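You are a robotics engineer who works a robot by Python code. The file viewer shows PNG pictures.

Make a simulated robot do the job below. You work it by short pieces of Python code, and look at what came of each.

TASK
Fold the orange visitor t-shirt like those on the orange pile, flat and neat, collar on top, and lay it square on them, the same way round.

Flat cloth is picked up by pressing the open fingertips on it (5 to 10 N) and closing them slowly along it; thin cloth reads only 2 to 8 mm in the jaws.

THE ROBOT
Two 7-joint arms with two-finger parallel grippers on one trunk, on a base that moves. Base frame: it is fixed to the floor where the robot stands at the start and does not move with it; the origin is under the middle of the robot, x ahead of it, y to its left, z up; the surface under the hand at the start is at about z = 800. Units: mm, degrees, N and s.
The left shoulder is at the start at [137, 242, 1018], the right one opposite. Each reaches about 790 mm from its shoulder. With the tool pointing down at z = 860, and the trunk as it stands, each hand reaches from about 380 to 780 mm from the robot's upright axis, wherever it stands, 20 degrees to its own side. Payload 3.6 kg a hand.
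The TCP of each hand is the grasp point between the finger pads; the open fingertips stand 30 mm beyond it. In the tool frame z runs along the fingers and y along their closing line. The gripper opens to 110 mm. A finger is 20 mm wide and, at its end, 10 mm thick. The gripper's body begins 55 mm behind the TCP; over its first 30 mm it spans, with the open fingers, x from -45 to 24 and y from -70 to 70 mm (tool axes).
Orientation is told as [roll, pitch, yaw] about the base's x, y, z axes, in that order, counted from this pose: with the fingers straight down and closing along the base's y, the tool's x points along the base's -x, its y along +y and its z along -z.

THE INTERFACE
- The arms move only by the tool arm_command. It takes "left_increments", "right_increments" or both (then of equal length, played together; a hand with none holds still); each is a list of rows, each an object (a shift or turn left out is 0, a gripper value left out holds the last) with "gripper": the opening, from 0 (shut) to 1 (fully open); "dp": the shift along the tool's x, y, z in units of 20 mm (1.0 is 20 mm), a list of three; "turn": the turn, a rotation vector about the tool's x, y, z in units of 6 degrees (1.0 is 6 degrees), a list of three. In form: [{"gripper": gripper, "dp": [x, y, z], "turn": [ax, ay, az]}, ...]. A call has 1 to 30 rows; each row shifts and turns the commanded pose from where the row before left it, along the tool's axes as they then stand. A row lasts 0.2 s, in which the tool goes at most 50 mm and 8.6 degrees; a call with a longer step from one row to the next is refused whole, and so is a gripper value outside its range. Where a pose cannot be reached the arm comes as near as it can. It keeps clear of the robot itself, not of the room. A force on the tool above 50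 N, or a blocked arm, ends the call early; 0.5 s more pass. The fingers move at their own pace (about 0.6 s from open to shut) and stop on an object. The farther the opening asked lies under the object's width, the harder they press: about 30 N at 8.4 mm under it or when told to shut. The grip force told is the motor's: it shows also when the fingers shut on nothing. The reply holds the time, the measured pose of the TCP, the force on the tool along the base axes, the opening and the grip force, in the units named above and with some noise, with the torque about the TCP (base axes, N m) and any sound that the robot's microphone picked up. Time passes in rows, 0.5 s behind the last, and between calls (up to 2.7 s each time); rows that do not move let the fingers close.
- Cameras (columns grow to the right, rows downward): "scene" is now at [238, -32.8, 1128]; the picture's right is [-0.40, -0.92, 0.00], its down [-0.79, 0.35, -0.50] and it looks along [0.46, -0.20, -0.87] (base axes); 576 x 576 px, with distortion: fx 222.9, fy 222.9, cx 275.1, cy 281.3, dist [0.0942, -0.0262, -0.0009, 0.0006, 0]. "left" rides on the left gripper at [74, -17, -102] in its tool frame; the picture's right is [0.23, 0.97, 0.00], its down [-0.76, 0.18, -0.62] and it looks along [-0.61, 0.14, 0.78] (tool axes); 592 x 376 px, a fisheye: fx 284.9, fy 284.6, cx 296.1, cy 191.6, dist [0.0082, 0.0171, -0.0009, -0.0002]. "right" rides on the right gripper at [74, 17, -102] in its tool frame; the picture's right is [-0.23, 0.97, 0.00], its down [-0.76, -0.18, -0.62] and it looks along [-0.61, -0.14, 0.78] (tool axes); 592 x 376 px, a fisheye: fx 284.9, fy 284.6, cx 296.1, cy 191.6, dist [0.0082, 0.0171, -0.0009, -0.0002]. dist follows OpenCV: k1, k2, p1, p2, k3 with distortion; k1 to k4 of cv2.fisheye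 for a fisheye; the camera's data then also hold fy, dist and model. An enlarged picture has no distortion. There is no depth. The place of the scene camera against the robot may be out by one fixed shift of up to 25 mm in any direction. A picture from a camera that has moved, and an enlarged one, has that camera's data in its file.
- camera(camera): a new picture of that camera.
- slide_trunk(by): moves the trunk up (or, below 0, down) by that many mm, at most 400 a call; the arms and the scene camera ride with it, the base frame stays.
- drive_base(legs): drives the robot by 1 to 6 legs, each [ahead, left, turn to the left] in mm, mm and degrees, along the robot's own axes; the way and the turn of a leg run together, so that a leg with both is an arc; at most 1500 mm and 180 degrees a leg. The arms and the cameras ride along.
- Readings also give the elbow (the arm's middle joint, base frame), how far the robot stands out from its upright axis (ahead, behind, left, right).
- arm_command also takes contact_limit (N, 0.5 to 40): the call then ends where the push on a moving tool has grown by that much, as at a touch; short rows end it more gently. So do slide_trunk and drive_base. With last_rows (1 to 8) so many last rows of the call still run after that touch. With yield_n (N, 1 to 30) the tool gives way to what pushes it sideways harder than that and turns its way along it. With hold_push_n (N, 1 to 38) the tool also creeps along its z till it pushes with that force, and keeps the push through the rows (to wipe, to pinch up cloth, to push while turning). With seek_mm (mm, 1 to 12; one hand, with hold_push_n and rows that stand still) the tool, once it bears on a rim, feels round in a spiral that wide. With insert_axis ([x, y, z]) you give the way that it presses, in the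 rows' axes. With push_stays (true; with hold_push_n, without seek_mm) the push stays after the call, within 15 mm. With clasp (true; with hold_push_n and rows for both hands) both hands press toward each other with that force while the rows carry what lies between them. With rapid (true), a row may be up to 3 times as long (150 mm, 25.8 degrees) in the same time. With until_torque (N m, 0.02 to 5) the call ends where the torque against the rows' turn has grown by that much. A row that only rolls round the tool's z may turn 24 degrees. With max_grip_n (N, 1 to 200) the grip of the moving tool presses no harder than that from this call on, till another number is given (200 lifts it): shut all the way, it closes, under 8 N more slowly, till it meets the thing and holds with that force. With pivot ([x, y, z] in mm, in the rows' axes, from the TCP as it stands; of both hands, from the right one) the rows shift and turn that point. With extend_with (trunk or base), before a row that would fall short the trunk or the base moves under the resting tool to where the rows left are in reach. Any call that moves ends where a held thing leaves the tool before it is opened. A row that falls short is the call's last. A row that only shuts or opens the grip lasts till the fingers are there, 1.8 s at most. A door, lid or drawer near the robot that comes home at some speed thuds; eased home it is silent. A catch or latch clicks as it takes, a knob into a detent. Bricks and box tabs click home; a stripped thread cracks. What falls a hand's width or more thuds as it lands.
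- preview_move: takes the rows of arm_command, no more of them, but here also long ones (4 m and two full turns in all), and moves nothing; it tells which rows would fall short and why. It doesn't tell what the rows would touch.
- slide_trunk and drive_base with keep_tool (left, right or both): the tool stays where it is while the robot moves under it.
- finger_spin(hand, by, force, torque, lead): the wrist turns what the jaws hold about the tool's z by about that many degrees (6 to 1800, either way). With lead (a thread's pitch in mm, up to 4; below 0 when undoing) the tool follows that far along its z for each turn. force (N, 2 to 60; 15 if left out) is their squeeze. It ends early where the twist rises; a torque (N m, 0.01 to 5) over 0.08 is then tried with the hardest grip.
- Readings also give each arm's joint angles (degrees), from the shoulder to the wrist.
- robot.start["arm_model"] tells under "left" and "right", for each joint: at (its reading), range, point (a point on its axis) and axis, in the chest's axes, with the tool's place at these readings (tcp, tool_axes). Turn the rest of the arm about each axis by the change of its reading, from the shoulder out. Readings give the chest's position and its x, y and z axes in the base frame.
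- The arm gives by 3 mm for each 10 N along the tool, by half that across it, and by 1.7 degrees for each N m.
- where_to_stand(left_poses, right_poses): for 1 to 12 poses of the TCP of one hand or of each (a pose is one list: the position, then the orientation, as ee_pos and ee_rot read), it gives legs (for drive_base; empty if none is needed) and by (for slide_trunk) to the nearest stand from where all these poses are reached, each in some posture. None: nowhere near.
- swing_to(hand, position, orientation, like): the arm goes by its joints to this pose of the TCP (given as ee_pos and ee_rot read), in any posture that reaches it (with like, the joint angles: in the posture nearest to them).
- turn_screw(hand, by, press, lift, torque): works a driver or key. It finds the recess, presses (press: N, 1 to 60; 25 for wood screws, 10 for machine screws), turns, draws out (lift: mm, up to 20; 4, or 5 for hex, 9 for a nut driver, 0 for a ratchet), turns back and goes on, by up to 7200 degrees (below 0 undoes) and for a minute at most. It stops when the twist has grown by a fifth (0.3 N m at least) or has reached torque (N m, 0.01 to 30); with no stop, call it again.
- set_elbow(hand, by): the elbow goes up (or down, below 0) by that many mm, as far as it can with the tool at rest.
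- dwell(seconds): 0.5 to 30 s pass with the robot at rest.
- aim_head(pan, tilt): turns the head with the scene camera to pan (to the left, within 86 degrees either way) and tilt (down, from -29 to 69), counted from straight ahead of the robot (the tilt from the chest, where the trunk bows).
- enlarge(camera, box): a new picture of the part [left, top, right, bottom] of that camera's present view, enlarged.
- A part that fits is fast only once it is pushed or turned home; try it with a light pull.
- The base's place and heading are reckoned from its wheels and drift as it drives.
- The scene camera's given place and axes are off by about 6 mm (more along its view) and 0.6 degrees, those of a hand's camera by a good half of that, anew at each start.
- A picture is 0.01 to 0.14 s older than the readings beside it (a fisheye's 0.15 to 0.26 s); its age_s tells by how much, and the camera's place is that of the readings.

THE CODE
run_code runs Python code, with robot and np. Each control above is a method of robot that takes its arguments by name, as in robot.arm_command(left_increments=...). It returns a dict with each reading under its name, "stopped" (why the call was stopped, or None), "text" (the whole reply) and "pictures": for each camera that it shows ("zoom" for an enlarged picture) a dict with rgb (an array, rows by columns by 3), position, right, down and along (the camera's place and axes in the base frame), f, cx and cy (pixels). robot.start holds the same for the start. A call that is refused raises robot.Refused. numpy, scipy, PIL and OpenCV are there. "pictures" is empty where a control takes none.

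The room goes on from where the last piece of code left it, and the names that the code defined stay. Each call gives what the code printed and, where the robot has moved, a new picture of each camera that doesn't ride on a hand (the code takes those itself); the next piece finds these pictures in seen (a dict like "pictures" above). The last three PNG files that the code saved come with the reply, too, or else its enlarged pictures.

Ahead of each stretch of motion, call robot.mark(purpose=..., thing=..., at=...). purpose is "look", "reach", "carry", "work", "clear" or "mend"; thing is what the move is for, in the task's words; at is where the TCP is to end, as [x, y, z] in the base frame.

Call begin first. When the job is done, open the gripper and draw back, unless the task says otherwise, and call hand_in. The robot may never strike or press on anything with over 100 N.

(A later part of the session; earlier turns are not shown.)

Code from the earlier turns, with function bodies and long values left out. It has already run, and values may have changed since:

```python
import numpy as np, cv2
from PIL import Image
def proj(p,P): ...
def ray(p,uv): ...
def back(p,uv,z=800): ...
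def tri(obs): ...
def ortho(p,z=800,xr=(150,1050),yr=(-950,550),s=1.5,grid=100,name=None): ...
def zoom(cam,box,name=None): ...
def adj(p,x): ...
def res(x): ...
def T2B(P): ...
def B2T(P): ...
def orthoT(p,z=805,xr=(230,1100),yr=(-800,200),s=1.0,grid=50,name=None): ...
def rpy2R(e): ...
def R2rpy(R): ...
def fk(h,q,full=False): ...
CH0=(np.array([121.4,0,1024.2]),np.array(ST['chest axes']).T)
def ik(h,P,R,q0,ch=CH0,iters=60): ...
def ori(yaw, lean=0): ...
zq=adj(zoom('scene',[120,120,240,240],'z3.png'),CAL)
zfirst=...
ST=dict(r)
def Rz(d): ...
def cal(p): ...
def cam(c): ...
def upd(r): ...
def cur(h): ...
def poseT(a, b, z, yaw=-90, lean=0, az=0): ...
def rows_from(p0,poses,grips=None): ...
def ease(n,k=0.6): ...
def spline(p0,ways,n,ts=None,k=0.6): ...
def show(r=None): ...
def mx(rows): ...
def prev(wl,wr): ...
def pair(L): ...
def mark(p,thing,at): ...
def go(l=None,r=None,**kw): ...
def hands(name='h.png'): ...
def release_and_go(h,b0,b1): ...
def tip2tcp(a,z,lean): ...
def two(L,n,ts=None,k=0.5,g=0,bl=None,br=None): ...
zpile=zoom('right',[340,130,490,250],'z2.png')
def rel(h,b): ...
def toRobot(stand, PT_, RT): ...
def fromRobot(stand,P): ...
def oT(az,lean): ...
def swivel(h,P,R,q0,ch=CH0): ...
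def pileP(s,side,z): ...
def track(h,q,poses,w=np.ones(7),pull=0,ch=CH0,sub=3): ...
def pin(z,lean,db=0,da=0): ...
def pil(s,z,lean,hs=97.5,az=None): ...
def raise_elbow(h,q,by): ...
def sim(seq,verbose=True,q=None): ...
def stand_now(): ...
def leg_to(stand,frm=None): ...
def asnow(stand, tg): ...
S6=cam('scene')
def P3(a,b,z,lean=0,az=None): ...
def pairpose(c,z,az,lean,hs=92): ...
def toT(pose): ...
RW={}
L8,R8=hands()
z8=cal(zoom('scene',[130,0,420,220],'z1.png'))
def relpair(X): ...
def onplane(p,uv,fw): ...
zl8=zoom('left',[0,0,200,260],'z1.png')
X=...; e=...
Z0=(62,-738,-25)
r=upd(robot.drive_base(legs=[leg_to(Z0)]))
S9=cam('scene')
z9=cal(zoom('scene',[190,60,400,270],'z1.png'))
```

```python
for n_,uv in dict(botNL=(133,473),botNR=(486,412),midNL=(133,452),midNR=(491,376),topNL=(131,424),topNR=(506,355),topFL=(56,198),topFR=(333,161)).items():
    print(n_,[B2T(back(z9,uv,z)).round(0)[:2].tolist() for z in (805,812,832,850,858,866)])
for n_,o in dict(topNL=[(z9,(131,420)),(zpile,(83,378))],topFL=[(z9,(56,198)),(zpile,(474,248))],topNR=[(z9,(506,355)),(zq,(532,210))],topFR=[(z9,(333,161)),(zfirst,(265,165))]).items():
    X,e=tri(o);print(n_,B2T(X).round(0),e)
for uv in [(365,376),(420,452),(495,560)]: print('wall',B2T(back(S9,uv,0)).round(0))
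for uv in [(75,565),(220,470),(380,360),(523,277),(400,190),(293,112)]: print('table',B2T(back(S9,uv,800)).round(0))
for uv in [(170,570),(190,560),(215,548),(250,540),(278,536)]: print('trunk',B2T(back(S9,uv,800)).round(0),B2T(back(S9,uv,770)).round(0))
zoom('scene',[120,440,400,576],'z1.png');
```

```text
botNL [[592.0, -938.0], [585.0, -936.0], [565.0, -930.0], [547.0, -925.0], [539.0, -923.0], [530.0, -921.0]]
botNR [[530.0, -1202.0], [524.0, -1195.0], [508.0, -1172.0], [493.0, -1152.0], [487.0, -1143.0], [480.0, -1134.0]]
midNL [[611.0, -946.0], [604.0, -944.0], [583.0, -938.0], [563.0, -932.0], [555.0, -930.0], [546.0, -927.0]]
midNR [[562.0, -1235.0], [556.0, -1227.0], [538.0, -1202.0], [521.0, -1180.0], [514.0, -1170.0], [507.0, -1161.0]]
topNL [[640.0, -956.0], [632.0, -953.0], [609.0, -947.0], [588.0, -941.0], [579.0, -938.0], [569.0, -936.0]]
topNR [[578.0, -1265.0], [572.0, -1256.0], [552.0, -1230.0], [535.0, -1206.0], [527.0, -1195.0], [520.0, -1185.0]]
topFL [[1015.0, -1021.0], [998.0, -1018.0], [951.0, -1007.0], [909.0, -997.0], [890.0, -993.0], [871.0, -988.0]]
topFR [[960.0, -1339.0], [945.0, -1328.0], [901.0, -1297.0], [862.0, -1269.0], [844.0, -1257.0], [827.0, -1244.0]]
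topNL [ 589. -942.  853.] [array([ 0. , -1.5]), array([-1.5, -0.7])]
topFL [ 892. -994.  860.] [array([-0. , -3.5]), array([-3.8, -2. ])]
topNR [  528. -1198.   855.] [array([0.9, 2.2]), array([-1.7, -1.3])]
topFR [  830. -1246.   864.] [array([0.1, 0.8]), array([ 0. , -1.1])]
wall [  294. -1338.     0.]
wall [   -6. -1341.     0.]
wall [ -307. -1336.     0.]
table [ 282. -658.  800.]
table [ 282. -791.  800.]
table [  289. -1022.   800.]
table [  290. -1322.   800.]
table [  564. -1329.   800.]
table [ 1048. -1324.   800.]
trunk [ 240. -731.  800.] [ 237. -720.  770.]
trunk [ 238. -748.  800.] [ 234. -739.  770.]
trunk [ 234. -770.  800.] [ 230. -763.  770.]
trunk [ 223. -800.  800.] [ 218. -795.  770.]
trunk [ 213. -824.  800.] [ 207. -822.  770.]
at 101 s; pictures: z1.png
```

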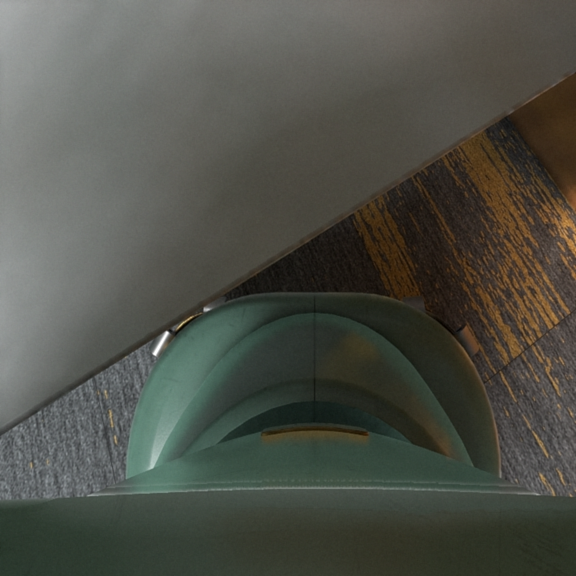

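```python
AZ=-11;PC=np.array([712,-1097.]);ax=np.array([np.cos(np.radians(AZ)),np.sin(np.radians(AZ))]);lat=np.array([-ax[1],ax[0]])
def tipP(s,z,lean,off=-2):  # fingertip centre at s,z
    l=np.radians(lean);c=PC+(s-30*np.sin(l))*ax+off*lat;return pairpose(c,z+30*np.cos(l),AZ,lean)
for Z1 in [(88,-740,-25),(88,-760,-24),(88,-735,-28)]:
    print(Z1)
    q=sim([('top',Z1,tipP(165,1195,84))])
    sim([('td',Z1,tipP(158,1155,80)),('q1',Z1,tipP(100,1098,62)),('mid',Z1,tipP(50,1050,48))],q=dict(q))
    print('  elbow up')
    sim([('elbow','right',70),('td',Z1,tipP(158,1155,80)),('q1',Z1,tipP(100,1098,62)),('mid',Z1,tipP(20,1020,40)),('q3',Z1,tipP(-60,943,25)),('end',Z1,tipP(-135,872,15))],q=dict(q))
```

```text
(88, -740, -25)
top | l e0 q[133, -5, -96, 38, 56, -71, 0] el[550, -750, 1139] | r e0 q[121, 8, -60, 36, -143, 42, -81] el[381, -1161, 1095]
td | l e0 q[131, -1, -95, 46, 58, -77, 5] el[564, -736, 1130] | r e0 q[117, 12, -62, 46, -146, 47, -77] el[373, -1182, 1074]
q1 | l e0 q[130, 3, -89, 59, 78, -97, 10] el[575, -717, 1131] | r e0 q[119, 21, -69, 62, -142, 71, -80] el[344, -1220, 1079]
mid | l e0 q[129, 4, -86, 65, 95, -108, 17] el[581, -709, 1126] | r e0 q[120, 25, -73, 70, -137, 85, -84] el[327, -1237, 1083]
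  elbow up
td | l e0 q[131, -1, -95, 46, 58, -77, 5] el[564, -736, 1130] | r e0 q[145, 6, -143, 46, -78, 12, -50] el[349, -1144, 1180]
q1 | l e0 q[130, 3, -89, 59, 78, -97, 10] el[575, -717, 1131] | r e0 q[151, 13, -139, 62, -73, 30, -65] el[312, -1167, 1208]
mid | l e0 q[128, 5, -86, 69, 104, -113, 22] el[585, -705, 1122] | r e0 q[155, 17, -139, 74, -68, 49, -76] el[288, -1181, 1220]
q3 | l e0 q[125, 8, -89, 81, 119, -116, 34] el[595, -693, 1106] | r e0 q[157, 21, -143, 88, -67, 54, -76] el[268, -1194, 1225]
end | l e0 q[121, 9, -92, 93, 123, -112, 43] el[604, -689, 1080] | r e0 q[158, 24, -147, 103, -71, 53, -69] el[256, -1210, 1220]
(88, -760, -24)
top | l e0 q[133, -1, -96, 45, 56, -74, 3] el[560, -744, 1143] | r e0 q[120, 10, -62, 44, -148, 45, -74] el[382, -1188, 1090]
td | l e0 q[131, 2, -95, 52, 58, -79, 7] el[571, -733, 1133] | r e0 q[117, 14, -64, 51, -150, 50, -71] el[375, -1206, 1072]
q1 | l e0 q[131, 5, -90, 63, 79, -97, 11] el[580, -715, 1134] | r e0 q[119, 22, -70, 66, -144, 73, -77] el[348, -1240, 1080]
mid | l e0 q[130, 7, -88, 69, 96, -108, 18] el[584, -707, 1131] | r e0 q[121, 26, -74, 74, -138, 87, -80] el[332, -1256, 1085]
  elbow up
td | l e0 q[131, 2, -95, 52, 58, -79, 7] el[571, -733, 1133] | r e0 q[141, 12, -124, 51, -112, 24, -39] el[348, -1187, 1168]
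q1 | l e0 q[131, 5, -90, 63, 79, -97, 11] el[580, -715, 1134] | r e0 q[147, 18, -125, 66, -97, 40, -57] el[315, -1208, 1192]
mid | l e0 q[129, 8, -88, 73, 105, -112, 22] el[587, -704, 1127] | r e0 q[151, 23, -127, 77, -87, 58, -69] el[291, -1223, 1201]
q3 | l e0 q[127, 10, -90, 85, 120, -114, 34] el[597, -692, 1113] | r e0 q[152, 27, -131, 91, -85, 64, -68] el[272, -1241, 1200]
end | l e0 q[122, 11, -93, 96, 123, -110, 43] el[605, -690, 1088] | r e0 q[152, 31, -135, 105, -87, 64, -62] el[258, -1258, 1190]
(88, -735, -28)
top | l e0 q[133, 1, -96, 45, 56, -76, 4] el[568, -741, 1143] | r e0 q[125, -5, -54, 15, -131, 34, -97] el[380, -1108, 1118]
td | l e0 q[131, 4, -96, 52, 58, -81, 8] el[579, -730, 1132] | r e0 q[119, 4, -62, 35, -140, 42, -82] el[370, -1155, 1085]
q1 | l e0 q[131, 7, -90, 63, 79, -99, 12] el[587, -714, 1133] | r e0 q[119, 15, -69, 55, -139, 68, -83] el[340, -1202, 1083]
mid | l e0 q[130, 9, -88, 69, 96, -110, 20] el[592, -707, 1129] | r e0 q[121, 20, -74, 64, -135, 83, -85] el[322, -1222, 1086]
  elbow up
td | l e0 q[131, 4, -96, 52, 58, -81, 8] el[579, -730, 1132] | r e0 q[141, -1, -146, 35, -45, 14, -80] el[354, -1124, 1161]
q1 | l e0 q[131, 7, -90, 63, 79, -99, 12] el[587, -714, 1133] | r e0 q[151, 4, -146, 55, -50, 26, -78] el[314, -1139, 1207]
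mid | l e0 q[129, 10, -88, 72, 105, -114, 24] el[595, -703, 1125] | r e0 q[156, 8, -147, 68, -51, 45, -85] el[288, -1149, 1227]
q3 | l e0 q[126, 12, -91, 84, 120, -115, 36] el[605, -693, 1110] | r e0 q[157, 13, -147, 84, -56, 51, -82] el[268, -1168, 1231]
end | l e0 q[122, 13, -93, 96, 124, -111, 45] el[612, -692, 1085] | r e0 q[156, 19, -147, 99, -65, 51, -73] el[254, -1193, 1222]
at 101 s; pictures: none, as the robot has not moved
```

```python
def laypath(le):
    return [('top',tipP(165,1190,78)),('td',tipP(158,1153,74)),('q1',tipP(100,1098,63)),('mid',tipP(20,1020,50)),('q3',tipP(-60,943,(50+le)/2)),('end',tipP(-137,872,le))]
for Z1 in [(86,-738,-25)]:
  for by in (60,80):
    for le in (25,35):
        print(Z1,by,le)
        q=sim([('elbow','right',by)]+[(n_,Z1,p_) for n_,p_ in laypath(le)])
        pp=fk('right',q['right'],True)[2];print('   pts',fromRobot(Z1,(CH0[1]@pp.T).T+CH0[0]).round(0).tolist())
```

```text
(86, -738, -25) 60 25
top | l e0 q[133, -10, -92, 25, 62, -69, -11] el[530, -772, 1138] | r e0 q[134, 2, -109, 22, -83, 34, -89] el[377, -1124, 1142]
td | l e0 q[131, -5, -92, 36, 64, -76, -4] el[549, -752, 1131] | r e0 q[136, 8, -115, 35, -87, 33, -76] el[361, -1151, 1148]
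q1 | l e0 q[130, 2, -89, 58, 76, -96, 10] el[573, -716, 1128] | r e0 q[145, 18, -124, 62, -94, 38, -61] el[312, -1191, 1183]
mid | l e0 q[128, 7, -89, 78, 94, -111, 28] el[588, -694, 1118] | r e0 q[151, 26, -130, 85, -96, 44, -54] el[267, -1218, 1200]
q3 | l e0 q[126, 9, -92, 91, 107, -115, 42] el[594, -688, 1107] | r e0 q[155, 31, -135, 101, -97, 48, -51] el[239, -1235, 1201]
end | l e0 q[122, 8, -94, 99, 115, -112, 51] el[598, -692, 1087] | r e0 q[155, 34, -139, 112, -96, 52, -51] el[226, -1248, 1194]
   pts [[139.0, -954.0, 1018.0], [110.0, -1016.0, 1018.0], [137.0, -1087.0, 1073.0], [226.0, -1248.0, 1194.0], [316.0, -1228.0, 1164.0], [468.0, -1145.0, 1072.0], [491.0, -1150.0, 1023.0]]
(86, -738, -25) 60 35
top | l e0 q[133, -10, -92, 25, 62, -69, -11] el[530, -772, 1138] | r e0 q[134, 2, -109, 22, -83, 34, -89] el[377, -1124, 1142]
td | l e0 q[131, -5, -92, 36, 64, -76, -4] el[549, -752, 1131] | r e0 q[136, 8, -115, 35, -87, 33, -76] el[361, -1151, 1148]
q1 | l e0 q[130, 2, -89, 58, 76, -96, 10] el[573, -716, 1128] | r e0 q[145, 18, -124, 62, -94, 38, -61] el[312, -1191, 1183]
mid | l e0 q[128, 7, -89, 78, 94, -111, 28] el[588, -694, 1118] | r e0 q[151, 26, -130, 85, -96, 44, -54] el[267, -1218, 1200]
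q3 | l e0 q[126, 9, -94, 94, 103, -115, 46] el[594, -688, 1108] | r e0 q[156, 33, -137, 105, -106, 44, -40] el[231, -1239, 1202]
end | l e0 q[124, 7, -98, 105, 108, -114, 60] el[593, -700, 1094] | r e0 q[156, 37, -142, 120, -116, 45, -30] el[211, -1256, 1192]
   pts [[139.0, -954.0, 1018.0], [110.0, -1016.0, 1018.0], [132.0, -1089.0, 1073.0], [211.0, -1256.0, 1192.0], [296.0, -1231.0, 1155.0], [436.0, -1139.0, 1053.0], [467.0, -1145.0, 1008.0]]
(86, -738, -25) 80 25
top | l e0 q[133, -10, -92, 25, 62, -69, -11] el[530, -772, 1138] | r e0 q[138, 0, -132, 22, -55, 29, -93] el[376, -1118, 1150]
td | l e0 q[131, -5, -92, 36, 64, -76, -4] el[549, -752, 1131] | r e0 q[141, 4, -138, 35, -58, 25, -81] el[360, -1134, 1166]
q1 | l e0 q[130, 2, -89, 58, 76, -96, 10] el[573, -716, 1128] | r e0 q[153, 10, -147, 62, -62, 24, -67] el[312, -1151, 1217]
mid | l e0 q[128, 7, -89, 78, 94, -111, 28] el[588, -694, 1118] | r e0 q[160, 17, -147, 85, -75, 29, -56] el[269, -1175, 1236]
q3 | l e0 q[126, 9, -92, 91, 107, -115, 42] el[594, -688, 1107] | r e0 q[161, 24, -147, 101, -83, 36, -51] el[243, -1200, 1234]
end | l e0 q[122, 8, -94, 99, 115, -112, 51] el[598, -692, 1087] | r e0 q[160, 29, -147, 112, -87, 43, -50] el[231, -1224, 1219]
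   pts [[139.0, -954.0, 1018.0], [110.0, -1016.0, 1018.0], [138.0, -1079.0, 1081.0], [231.0, -1224.0, 1219.0], [320.0, -1211.0, 1182.0], [468.0, -1145.0, 1072.0], [491.0, -1150.0, 1023.0]]
(86, -738, -25) 80 35
top | l e0 q[133, -10, -92, 25, 62, -69, -11] el[530, -772, 1138] | r e0 q[138, 0, -132, 22, -55, 29, -93] el[376, -1118, 1150]
td | l e0 q[131, -5, -92, 36, 64, -76, -4] el[549, -752, 1131] | r e0 q[141, 4, -138, 35, -58, 25, -81] el[360, -1134, 1166]
q1 | l e0 q[130, 2, -89, 58, 76, -96, 10] el[573, -716, 1128] | r e0 q[153, 10, -147, 62, -62, 24, -67] el[312, -1151, 1217]
mid | l e0 q[128, 7, -89, 78, 94, -111, 28] el[588, -694, 1118] | r e0 q[160, 17, -147, 85, -75, 29, -56] el[269, -1175, 1236]
q3 | l e0 q[126, 9, -94, 94, 103, -115, 46] el[594, -688, 1108] | r e0 q[162, 26, -147, 105, -97, 33, -37] el[235, -1208, 1232]
end | l e0 q[124, 7, -98, 105, 108, -114, 60] el[593, -700, 1094] | r e0 q[160, 34, -147, 120, -113, 40, -27] el[215, -1241, 1209]
   pts [[139.0, -954.0, 1018.0], [110.0, -1016.0, 1018.0], [133.0, -1084.0, 1078.0], [215.0, -1241.0, 1209.0], [299.0, -1220.0, 1168.0], [436.0, -1139.0, 1053.0], [467.0, -1145.0, 1008.0]]
at 101 s; pictures: none, as the robot has not moved
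```

```python
r=upd(robot.set_elbow(hand='right',by=72));show(r)
Z1=(86,-738,-25.2);print(leg_to(Z1))
r=upd(robot.drive_base(legs=[leg_to(Z1)]));show(r);print(stand_now())
S10=cam('scene');z10=cal(zoom('scene',[200,60,410,270],'z1.png'))
orthoT([S10,z10],z=858,xr=(250,1050),yr=(-1450,-750),s=0.9,name='o1.png');
```

```text
left T [  794.2 -1056.2  1222.1] rot [78.0, 0.0, -84.3] F [ 0.6 -0.4 -0.5] w 7.3 g 21.4 q [136.6, -2.5, -90.7, 42.4, 65.2, -81.8, -2.0] elb [ 521. -758. 1160.]
right T [  753.2 -1233.9  1222.1] rot [77.9, -0.2, -84.3] F [1.1 0.4 0. ] w 6.8 g 24.8 q [144.8, 8.3, -123.0, 40.5, -81.8, 30.1, -71.6] elb [  294. -1160.  1187.]
t 102.2 stopped None chest [ 168. -797. 1024.] base [296.7, -680.7, -8.9]
[22.1, 13.4, 2.6]
left T [  816.8 -1037.6  1221.5] rot [78.0, 0.0, -82.9] F [ 0.8 -0.6 -0.6] w 7.3 g 21.3 q [136.6, -2.5, -90.7, 42.4, 65.2, -81.8, -2.0] elb [ 536. -746. 1160.]
right T [  780.1 -1216.   1221.5] rot [77.8, -0.2, -83.0] F [ 0.8  0.4 -0.4] w 6.8 g 24.5 q [144.7, 8.3, -122.8, 40.5, -81.9, 30.3, -71.8] elb [  319. -1153.  1187.]
t 105.1 stopped stopped in leg 1: the robot was blocked (the scanner: something stands in the base's way); the commanded pose is now the measured one chest [ 184. -793. 1024.] base [310.2, -672.7, -7.8]
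[  75.57643109 -736.91080401  -26.7       ]
at 105 s; pictures: scene, z1.png, o1.png
```

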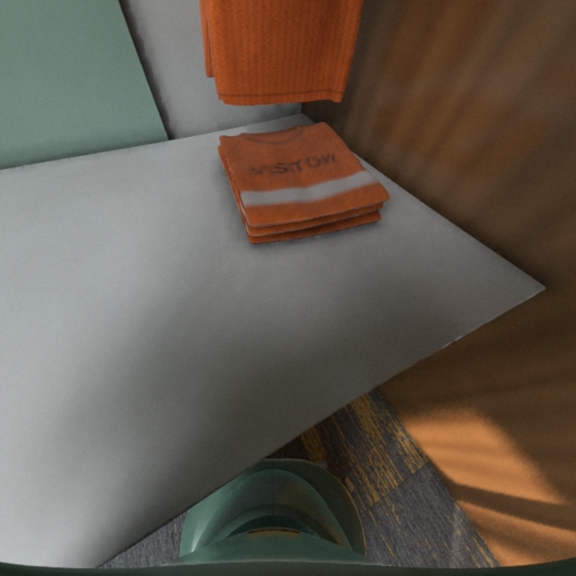

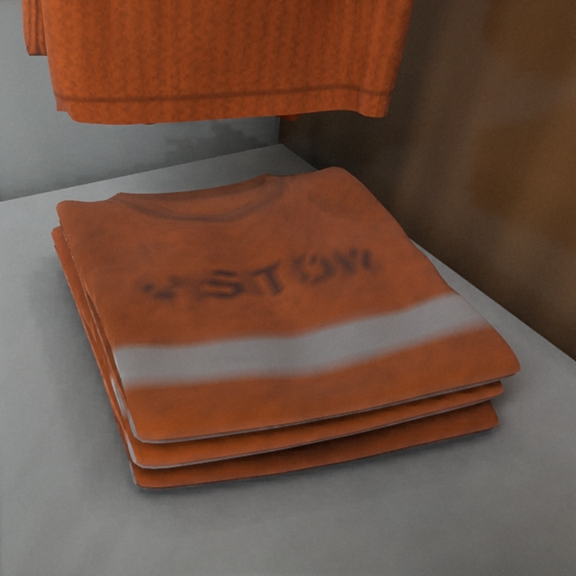

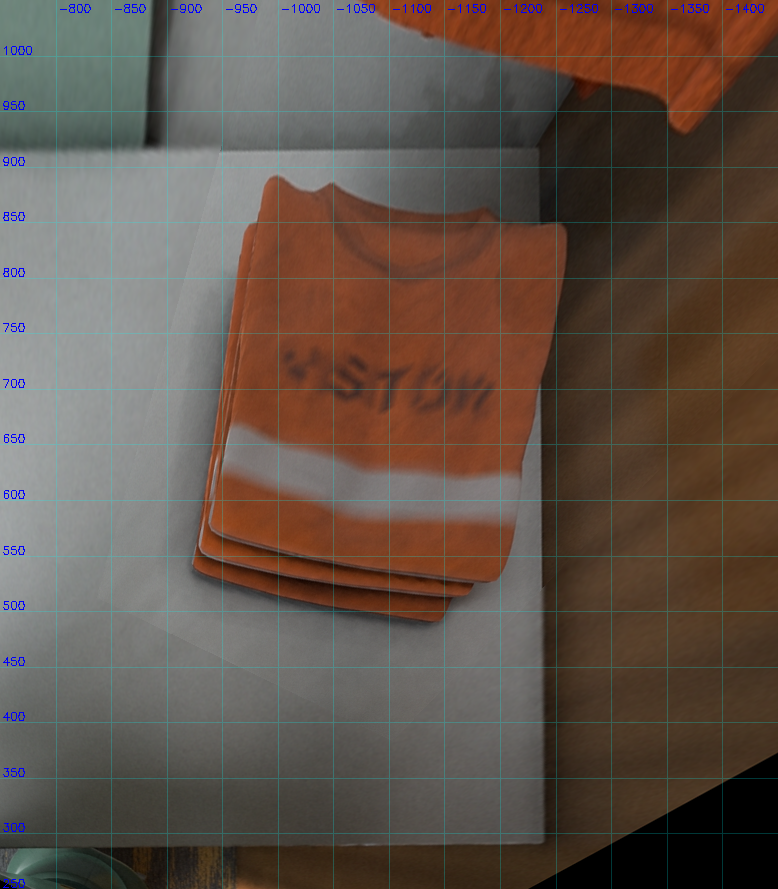

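```python
Z1=tuple(stand_now())
for s_,z_,ln in [(165,1165,84),(160,1160,82),(155,1160,80),(150,1160,78),(165,1160,88)]:
    sim([(f'{s_},{z_},{ln}',Z1,tipP(s_,z_,ln))])
def laypath(le):
    return [('top',tipP(150,1190,83)),('td',tipP(160,1160,83)),('q1',tipP(100,1098,66)),('mid',tipP(20,1020,50)),('q3',tipP(-60,943,(50+le)/2)),('end',tipP(-137,872,le))]
sim([(n_,Z1,p_) for n_,p_ in laypath(32)]);
prev([toT(p['left']) for n_,p in laypath(32)],[toT(p['right']) for n_,p in laypath(32)])
```

```text
165,1165,84 | l e0 q[130, 0, -98, 43, 53, -72, 5] el[556, -742, 1127] | r e0 q[132, 1, -118, 25, -81, 19, -75] el[363, -1129, 1125]
160,1160,82 | l e0 q[130, 0, -97, 45, 55, -74, 5] el[558, -739, 1128] | r e0 q[134, 2, -121, 29, -82, 20, -71] el[357, -1136, 1134]
155,1160,80 | l e0 q[131, 0, -95, 45, 58, -76, 3] el[557, -738, 1131] | r e0 q[135, 3, -121, 31, -81, 23, -73] el[353, -1138, 1140]
150,1160,78 | l e0 q[131, 0, -94, 45, 60, -78, 2] el[556, -738, 1134] | r e0 q[136, 4, -121, 32, -81, 26, -75] el[350, -1140, 1145]
165,1160,88 | l e0 q[129, 1, -100, 47, 48, -73, 11] el[563, -735, 1122] | r e0 q[135, 1, -135, 33, -99, 8, -35] el[356, -1134, 1138]
top | l e0 q[133, 0, -95, 44, 57, -76, 3] el[552, -739, 1141] | r e0 q[137, 3, -121, 31, -82, 22, -71] el[348, -1138, 1150]
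td | l e0 q[130, 1, -97, 46, 54, -74, 6] el[559, -738, 1127] | r e0 q[134, 3, -123, 31, -84, 18, -66] el[355, -1138, 1136]
q1 | l e0 q[130, 6, -91, 62, 73, -95, 12] el[573, -712, 1127] | r e0 q[145, 12, -131, 58, -86, 29, -59] el[306, -1172, 1185]
mid | l e0 q[128, 10, -90, 78, 93, -110, 27] el[584, -694, 1118] | r e0 q[152, 19, -136, 79, -85, 38, -58] el[265, -1194, 1209]
q3 | l e0 q[127, 12, -94, 94, 104, -114, 44] el[590, -687, 1109] | r e0 q[158, 23, -143, 99, -91, 36, -45] el[233, -1207, 1222]
end | l e0 q[124, 10, -98, 104, 109, -112, 56] el[592, -695, 1094] | r e0 q[159, 27, -147, 114, -99, 37, -36] el[217, -1221, 1219]
every row is in reach
at 106 s; pictures: scene
```

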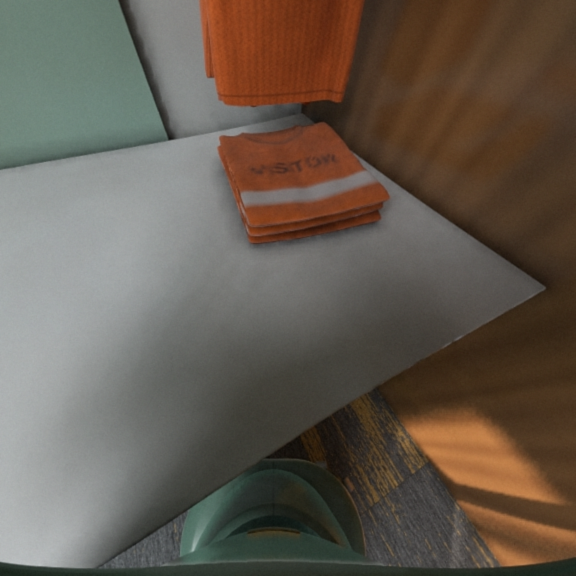

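```python
def pairrows(W,n,ts=None,k=0.5,g=0):
    return [rows_from(cur(h),spline(cur(h),[toT(w[h]) for w in W],n,ts,k),g if isinstance(g,list) else [g]*n) for h in('left','right')]
rl,rr=pairrows([tipP(152,1198,82),tipP(167,1168,85)],7,ts=[0,0.55,1])
t=robot.preview_move(left_increments=rl,right_increments=rr)['text'];print(t)
if t.startswith('every'):
    go(rl,rr);S11=cam('scene');z11=cal(zoom('scene',[190,40,420,270],'z1.png'));L11,R11=hands();zl11=zoom('left',[0,0,200,260],'z2.png')
```

```text
every row is in reach
left T [  863.3 -1034.5  1171. ] rot [84.9, 0.1, -82.3] F [ 0.8 -0.5 -0.5] w 7.3 g 20.8 q [130.0, 0.1, -96.5, 43.6, 50.9, -72.1, 4.8] elb [ 558. -742. 1126.]
right T [  828.3 -1215.3  1171. ] rot [85.2, 0.1, -82.1] F [ 0.6  0.5 -0.2] w 6.8 g 24.5 q [133.0, 1.5, -121.8, 27.5, -83.3, 16.5, -67.4] elb [  361. -1133.  1130.]
t 107.7 stopped None chest [ 184. -793. 1024.] base [310.2, -672.7, -7.8]
at 109 s; pictures: scene, z1.png, h.png, z2.png
```

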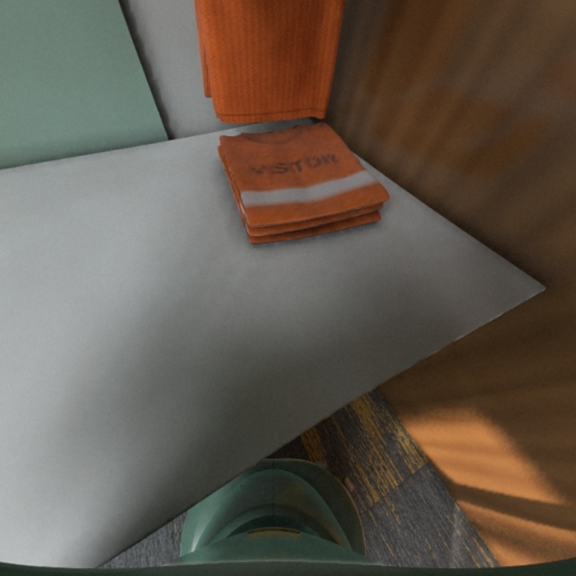

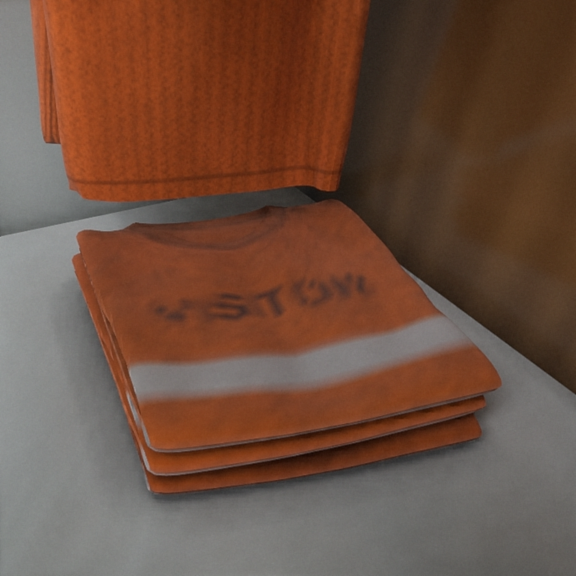

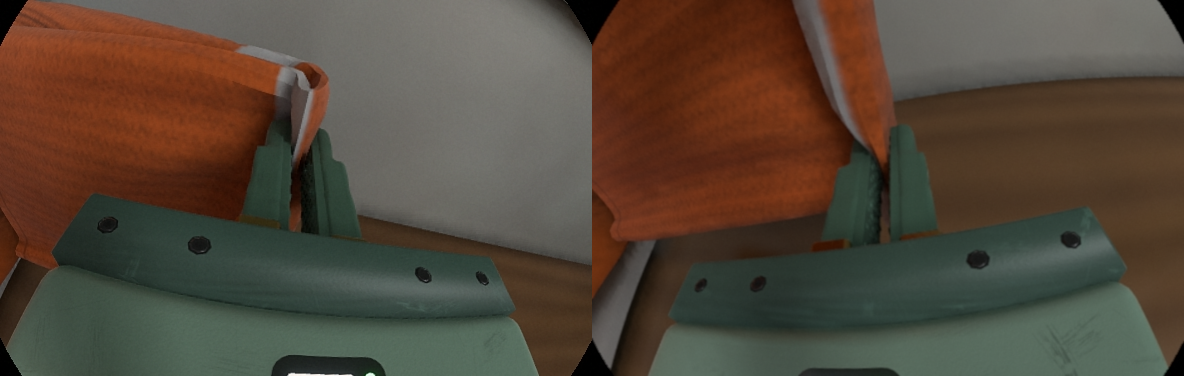

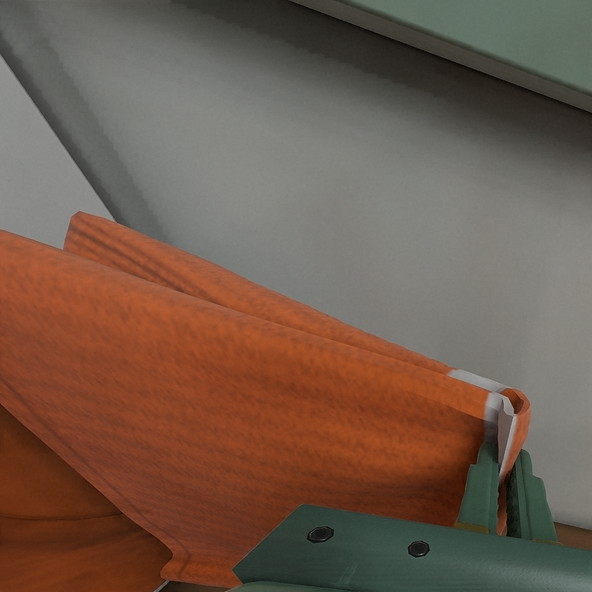

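```python
def relpile(X):
    p=B2T(X);d=p[:2]-PC;return np.array([d@ax,d@lat,p[2]]).round(0)
X,e=tri([(z11,(333,191)),(zl11,(163,577)),(R11,(22,238))]);print('hemR',relpile(X),e)
print('hemL',[relpile(onplane(z11,(74,190),fw)) for fw in (10,25,40,55)])
rl,rr=pairrows([tipP(150,1148,80),tipP(100,1100,66),tipP(20,1022,50)],13,ts=[0,0.13,0.47,1],k=0.4)
t=robot.preview_move(left_increments=rl,right_increments=rr)['text'];print(t)
if t.startswith('every'):
    go(rl,rr);S12=cam('scene');z12=cal(zoom('scene',[190,40,420,270],'z1.png'));L12,R12=hands();zl12=zoom('left',[0,0,260,300],'z2.png')
```

```text
hemR [ 142. -115.  871.] [array([-3.5,  4.4]), array([1.9, 6.1]), array([ 1.2, -3.3])]
hemL [array([147., 134., 896.]), array([162., 134., 891.]), array([177., 133., 885.]), array([192., 132., 880.])]
every row is in reach
left T [  727.5 -1008.7  1039.7] rot [50.1, 0.1, -81.9] F [ 0.3 -0.2 -0.1] w 7.3 g 21.3 q [127.5, 9.8, -89.5, 77.8, 93.1, -110.7, 27.0] elb [ 584. -696. 1118.]
right T [  691.5 -1188.7  1042.7] rot [50.0, 0.0, -82.1] F [0.7 0.2 0. ] w 6.8 g 24.1 q [146.2, 24.0, -123.0, 79.3, -99.1, 47.9, -58.2] elb [  265. -1220.  1184.]
t 112.8 stopped None chest [ 184. -793. 1025.] base [310.2, -672.7, -7.8]
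at 113 s; pictures: scene, z1.png, h.png, z2.png
```

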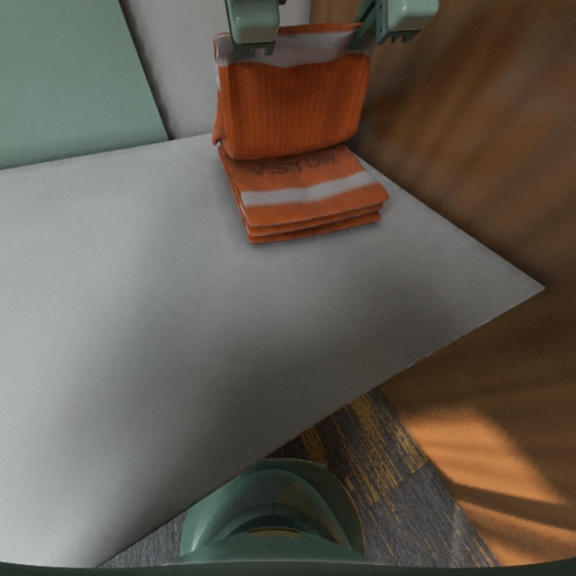

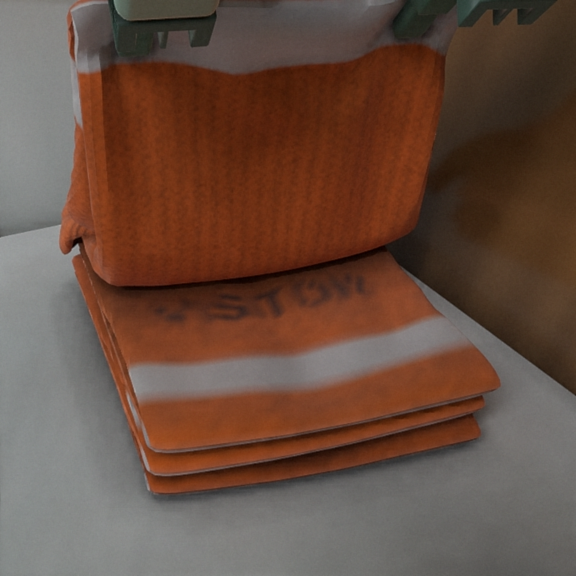

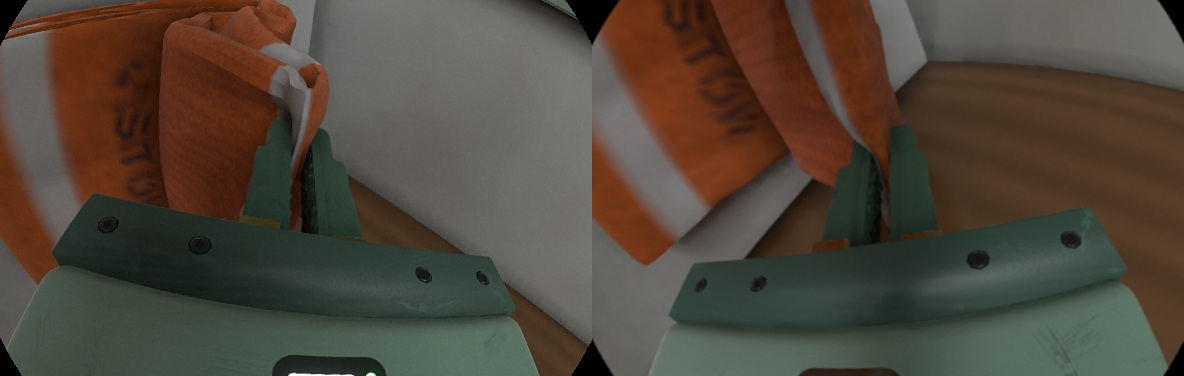

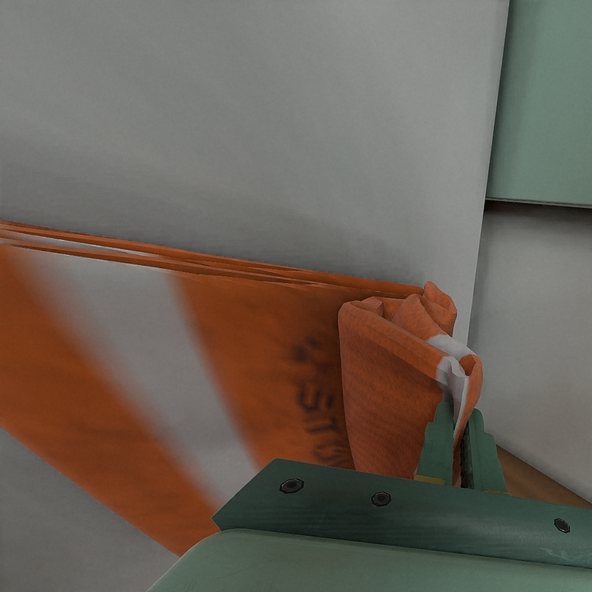

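```python
za=zoom('left',[140,0,340,140],'z1.png');zb=zoom('right',[100,60,300,260],'z2.png');zc2=cal(zoom('scene',[195,95,275,175],'z3.png'))
for le in (20,32):
    sim([('q3',Z1,tipP(-60,945,(50+le)/2)),('end',Z1,tipP(-137,872,le))])
    sim([('elbow','right',40),('q3',Z1,tipP(-60,945,(50+le)/2)),('end',Z1,tipP(-137,872,le))])
for p_,uv in [(L12,(10,37)),(L12,(100,22)),(L12,(150,17)),(R12,(55,265)),(R12,(150,192)),(R12,(195,155))]: print(relpile(back(p_,uv,857)))
```

```text
q3 | l e0 q[126, 12, -92, 89, 109, -115, 40] el[591, -688, 1107] | r e0 q[148, 29, -127, 93, -96, 56, -60] el[240, -1237, 1183]
end | l e0 q[121, 12, -93, 97, 119, -112, 46] el[597, -689, 1082] | r e0 q[147, 32, -131, 103, -92, 62, -61] el[231, -1248, 1175]
q3 | l e0 q[126, 12, -92, 89, 109, -115, 40] el[591, -688, 1107] | r e0 q[157, 21, -143, 93, -77, 41, -61] el[242, -1197, 1224]
end | l e0 q[121, 12, -93, 97, 119, -112, 46] el[597, -689, 1082] | r e0 q[156, 23, -146, 103, -74, 47, -63] el[238, -1207, 1218]
q3 | l e0 q[126, 12, -94, 94, 104, -115, 44] el[591, -687, 1108] | r e0 q[149, 31, -129, 99, -105, 50, -48] el[229, -1243, 1184]
end | l e0 q[123, 10, -97, 104, 109, -113, 56] el[592, -695, 1091] | r e0 q[150, 36, -134, 114, -110, 51, -41] el[208, -1261, 1175]
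q3 | l e0 q[126, 12, -94, 94, 104, -115, 44] el[591, -687, 1108] | r e0 q[160, 21, -146, 99, -86, 32, -46] el[234, -1194, 1233]
end | l e0 q[123, 10, -97, 104, 109, -113, 56] el[592, -695, 1091] | r e0 q[158, 27, -147, 114, -100, 37, -36] el[217, -1223, 1217]
[-96. 134. 857.]
[-29. 134. 857.]
[ 13. 135. 857.]
[-150. -139.  857.]
[ -31. -144.  857.]
[  30. -140.  857.]
at 113 s; pictures: z1.png, z2.png, z3.png
```

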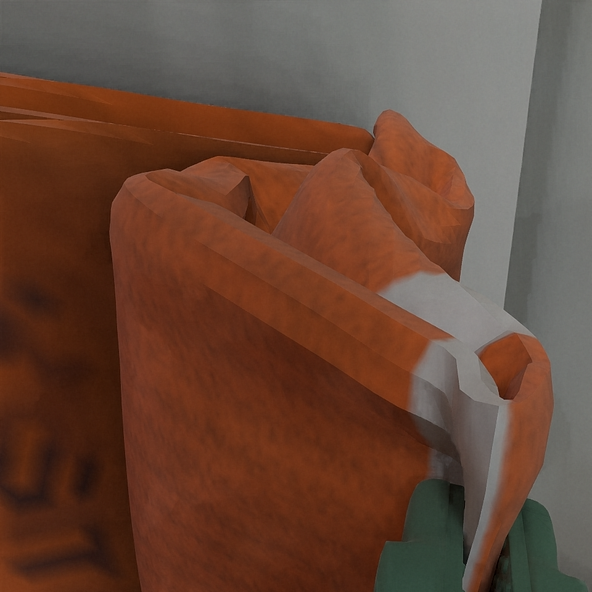

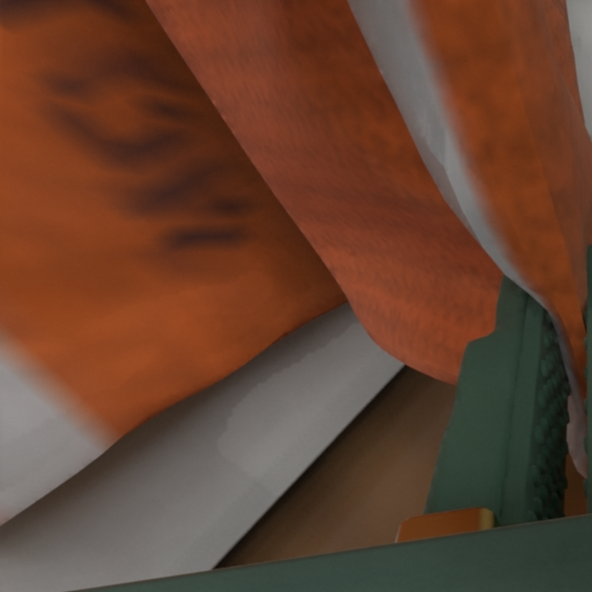

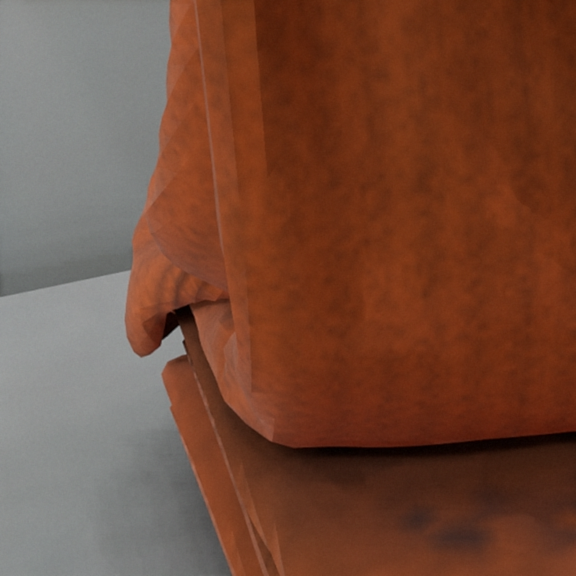

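```python
r=upd(robot.set_elbow(hand='right',by=40));show(r)
rl,rr=pairrows([tipP(-60,950,42),tipP(-130,888,35)],12,ts=[0,0.52,1],k=0.5)
t=robot.preview_move(left_increments=rl,right_increments=rr)['text'];print(t)
sim([('q3',Z1,tipP(-60,950,42)),('end',Z1,tipP(-130,888,35))])
if t.startswith('every') and ST['right_elbow'][2]>1210:
    go(rl,rr);S13=cam('scene');z13=cal(zoom('scene',[190,60,420,290],'z1.png'));L13,R13=hands();zl13=zoom('left',[180,0,480,240],'z2.png')
```

```text
left T [  727.  -1009.   1040.2] rot [50.1, 0.1, -81.9] F [ 0.2 -0.5  0. ] w 7.3 g 20.7 q [127.7, 9.8, -89.4, 77.8, 93.2, -110.8, 27.0] elb [ 584. -696. 1117.]
right T [  691.2 -1188.7  1042.8] rot [50.1, -0.1, -82.1] F [0.5 0.2 0. ] w 6.8 g 23.8 q [154.8, 17.0, -139.4, 79.4, -79.7, 35.0, -58.4] elb [  264. -1185.  1219.]
t 114.4 stopped None chest [ 184. -793. 1024.] base [310.2, -672.7, -7.8]
every row is in reach
q3 | l e0 q[127, 12, -94, 94, 104, -115, 45] el[590, -687, 1111] | r e0 q[160, 21, -146, 100, -88, 31, -44] el[231, -1194, 1234]
end | l e0 q[125, 10, -97, 104, 109, -114, 57] el[590, -695, 1101] | r e0 q[160, 28, -146, 114, -102, 36, -33] el[211, -1222, 1222]
left T [ 585.5 -980.3  912.7] rot [34.6, -0.3, -82.1] F [ 0.9 -0.3  0.2] w 7.3 g 21.1 q [125.5, 10.5, -97.3, 104.4, 109.0, -113.7, 56.4] elb [ 590. -693. 1102.]
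right T [  548.6 -1161.3   914.2] rot [34.6, 0.0, -82.3] F [1.  0.1 0.2] w 6.8 g 24.0 q [145.9, 40.3, -125.7, 114.5, -116.2, 58.6, -42.7] elb [  201. -1277.  1156.]
t 117.5 stopped None chest [ 185. -793. 1024.] base [310.2, -672.7, -7.8]
at 118 s; pictures: scene, z1.png, h.png, z2.png
```

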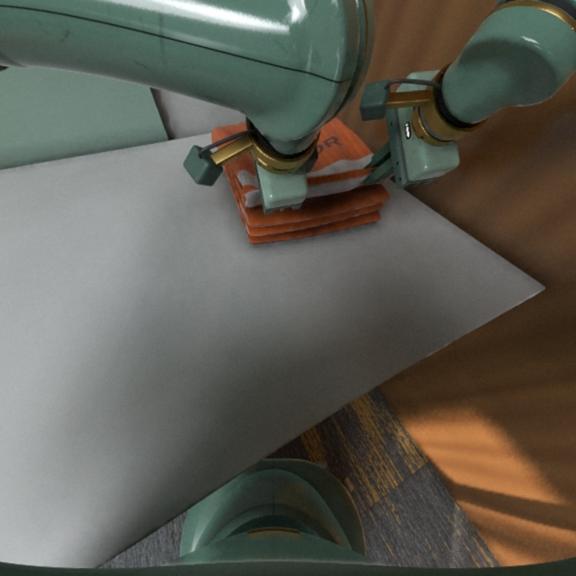

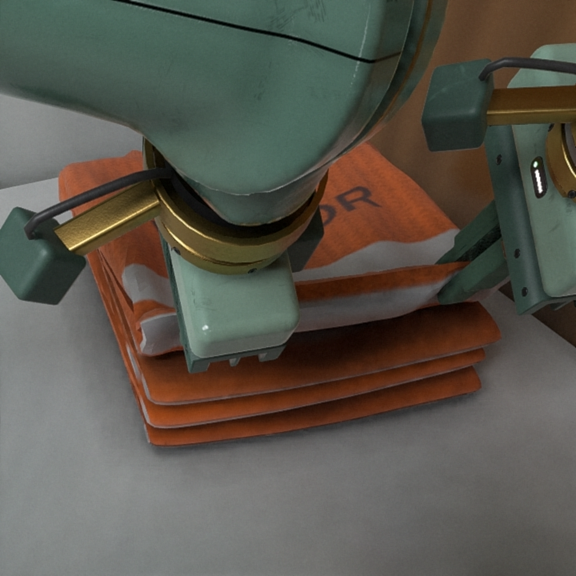

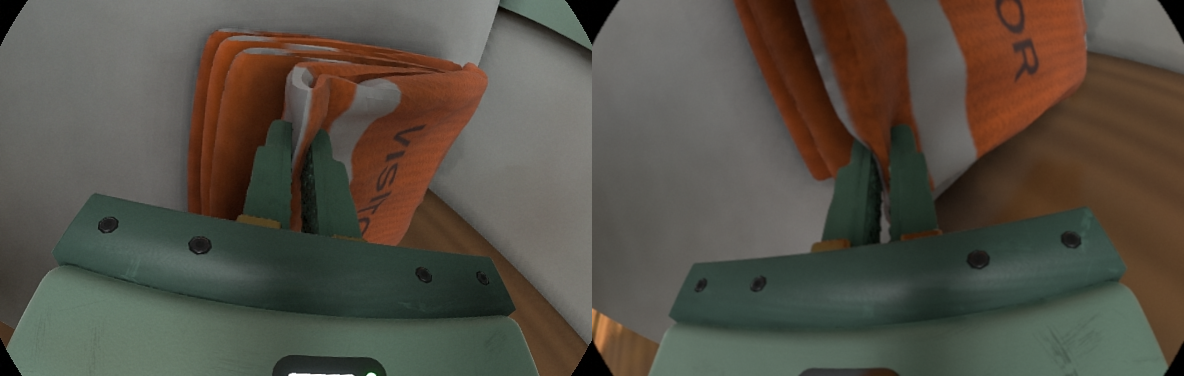

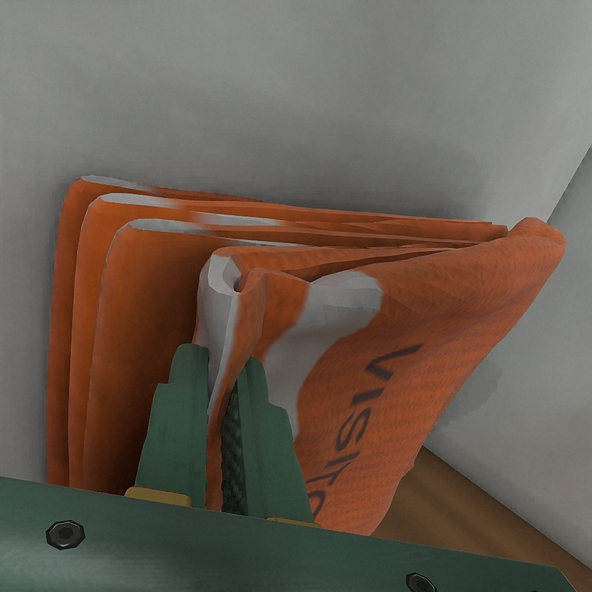

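```python
print(ST['stands out'],ST['right_torque'],ST['right_elbow'])
for Z2 in [(5,-690,-26.7),(-10,-680,-26.7),(10,-660,-26.7)]:
    print(Z2,leg_to(Z2));sim([('keep',Z2,tipP(-130,888,35)),('end',Z2,tipP(-140,872,38)),('out',Z2,tipP(-185,930,38))])
for n_,uv in dict(pileNL=(125,225),pileL=(300,245),pileFL=(507,230)).items(): print(n_,relpile(back(zl13,uv,857)))
for n_,o in dict(shL=[(zl13,(563,232)),(z13,(62,170))],foldL=[(zl13,(212,256)),(z13,(143,352))],stripeL=[(zl13,(375,280)),(z13,(125,270))],V=[(zl13,(420,350)),(L13,(424,126))]).items():
    X,e=tri(o);print(n_,relpile(X),e)
zr13=zoom('right',[150,0,520,260],'z1.png')
a=orthoT(L13,z=880,xr=(480,980),yr=(-1330,-880),s=0.8);b=orthoT(R13,z=880,xr=(480,980),yr=(-1330,-880),s=0.8);Image.fromarray(np.hstack([a,b])).save('o2.png')
```

```text
[640.0, 310.0, 330.0, 500.0] [-0.02, 0.02, -0.03] [603.8, -1142.8, 1156.0]
(5, -690, -26.7) [-84.1, 10.2, 0.0]
keep | l e0 q[119, 6, -94, 83, 100, -110, 38] el[516, -673, 1069] | r e0 q[138, 34, -123, 92, -105, 54, -59] el[172, -1217, 1136]
end | l e0 q[118, 6, -96, 87, 97, -110, 43] el[517, -673, 1064] | r e0 q[138, 36, -125, 98, -113, 50, -50] el[161, -1225, 1130]
out | l e0 q[127, 5, -95, 93, 110, -116, 51] el[504, -672, 1114] | r e0 q[148, 42, -125, 108, -110, 57, -53] el[115, -1232, 1160]
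(-10, -680, -26.7) [-102.0, 12.4, 0.0]
keep | l e0 q[118, 4, -93, 77, 99, -108, 34] el[498, -671, 1064] | r e0 q[136, 32, -123, 87, -103, 54, -63] el[167, -1203, 1130]
end | l e0 q[117, 5, -95, 82, 95, -108, 39] el[499, -670, 1058] | r e0 q[136, 35, -125, 93, -110, 49, -54] el[156, -1212, 1126]
out | l e0 q[126, 4, -94, 89, 107, -115, 47] el[489, -668, 1106] | r e0 q[146, 41, -125, 103, -108, 56, -56] el[110, -1219, 1157]
(10, -660, -26.7) [-93.1, 39.2, 0.0]
keep | l e0 q[118, 0, -93, 75, 100, -109, 36] el[505, -672, 1066] | r e0 q[138, 37, -124, 90, -103, 53, -65] el[165, -1196, 1130]
end | l e0 q[117, 0, -96, 79, 96, -109, 41] el[507, -671, 1060] | r e0 q[137, 40, -126, 96, -110, 49, -56] el[153, -1204, 1124]
out | l e0 q[126, -1, -94, 85, 109, -116, 49] el[496, -670, 1108] | r e0 q[148, 46, -126, 105, -108, 56, -59] el[106, -1210, 1152]
pileNL [-153.  133.  857.]
pileL [-75. 132. 857.]
pileFL [100. 152. 857.]
shL [185. 154. 860.] [array([-3.9,  8. ]), array([-5. ,  1.6])]
foldL [-127.  128.  869.] [array([0.8, 4.1]), array([-1.4,  1.2])]
stripeL [-32. 123. 872.] [array([3.6, 3.9]), array([-0.7,  3.4])]
V [-218.  165.  986.] [array([-10420., -10350.]), array([-10424., -10126.])]
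at 118 s; pictures: z1.png, o2.png
```

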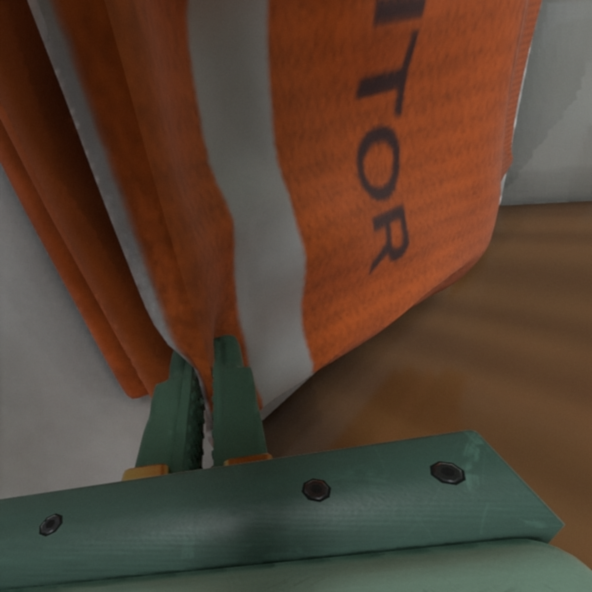

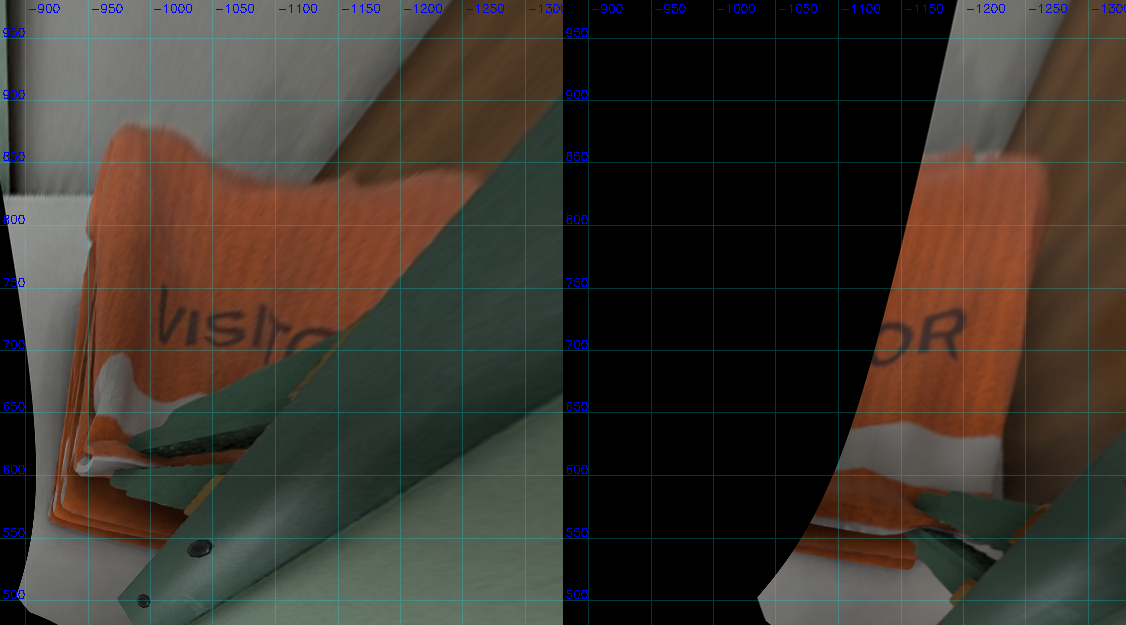

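```python
print('other frame foot',B2T(back(S6,(112,328),0)).round(0),B2T(back(S6,(0,390),0)).round(0))
r=upd(robot.drive_base(legs=[[-88,32,0]],keep_tool='both'));show(r);print(stand_now())
S14=cam('scene');z14=cal(zoom('scene',[190,60,420,290],'z1.png'));L14,R14=hands()
for n_,uv in dict(tblcorner=(0,0)).items(): pass
for h in('left','right'): print(h,relpile(np.array(ST[h+'_ee_pos'])))
```

```text
other frame foot [-142.  393.    0.] [-581.  394.    0.]
left T [ 585.1 -978.3  913. ] rot [35.0, -0.1, -81.9] F [ 0.3 -0.6  0. ] w 7.3 g 21.2 q [119.0, 1.8, -93.6, 78.2, 100.5, -109.2, 37.1] elb [ 511. -669. 1070.]
right T [  550.2 -1158.8   914.6] rot [34.4, 0.1, -82.1] F [0.4 0.3 0.3] w 6.8 g 24.7 q [138.1, 36.8, -123.0, 91.8, -104.2, 55.2, -63.4] elb [  169. -1205.  1132.]
t 120.1 stopped None chest [ 120. -724. 1024.] base [226.4, -633.1, -7.4]
[   9.12160778 -672.30154415  -26.3       ]
left [-147.   92.  913.]
right [-147.  -92.  915.]
at 120 s; pictures: scene, z1.png, h.png
```

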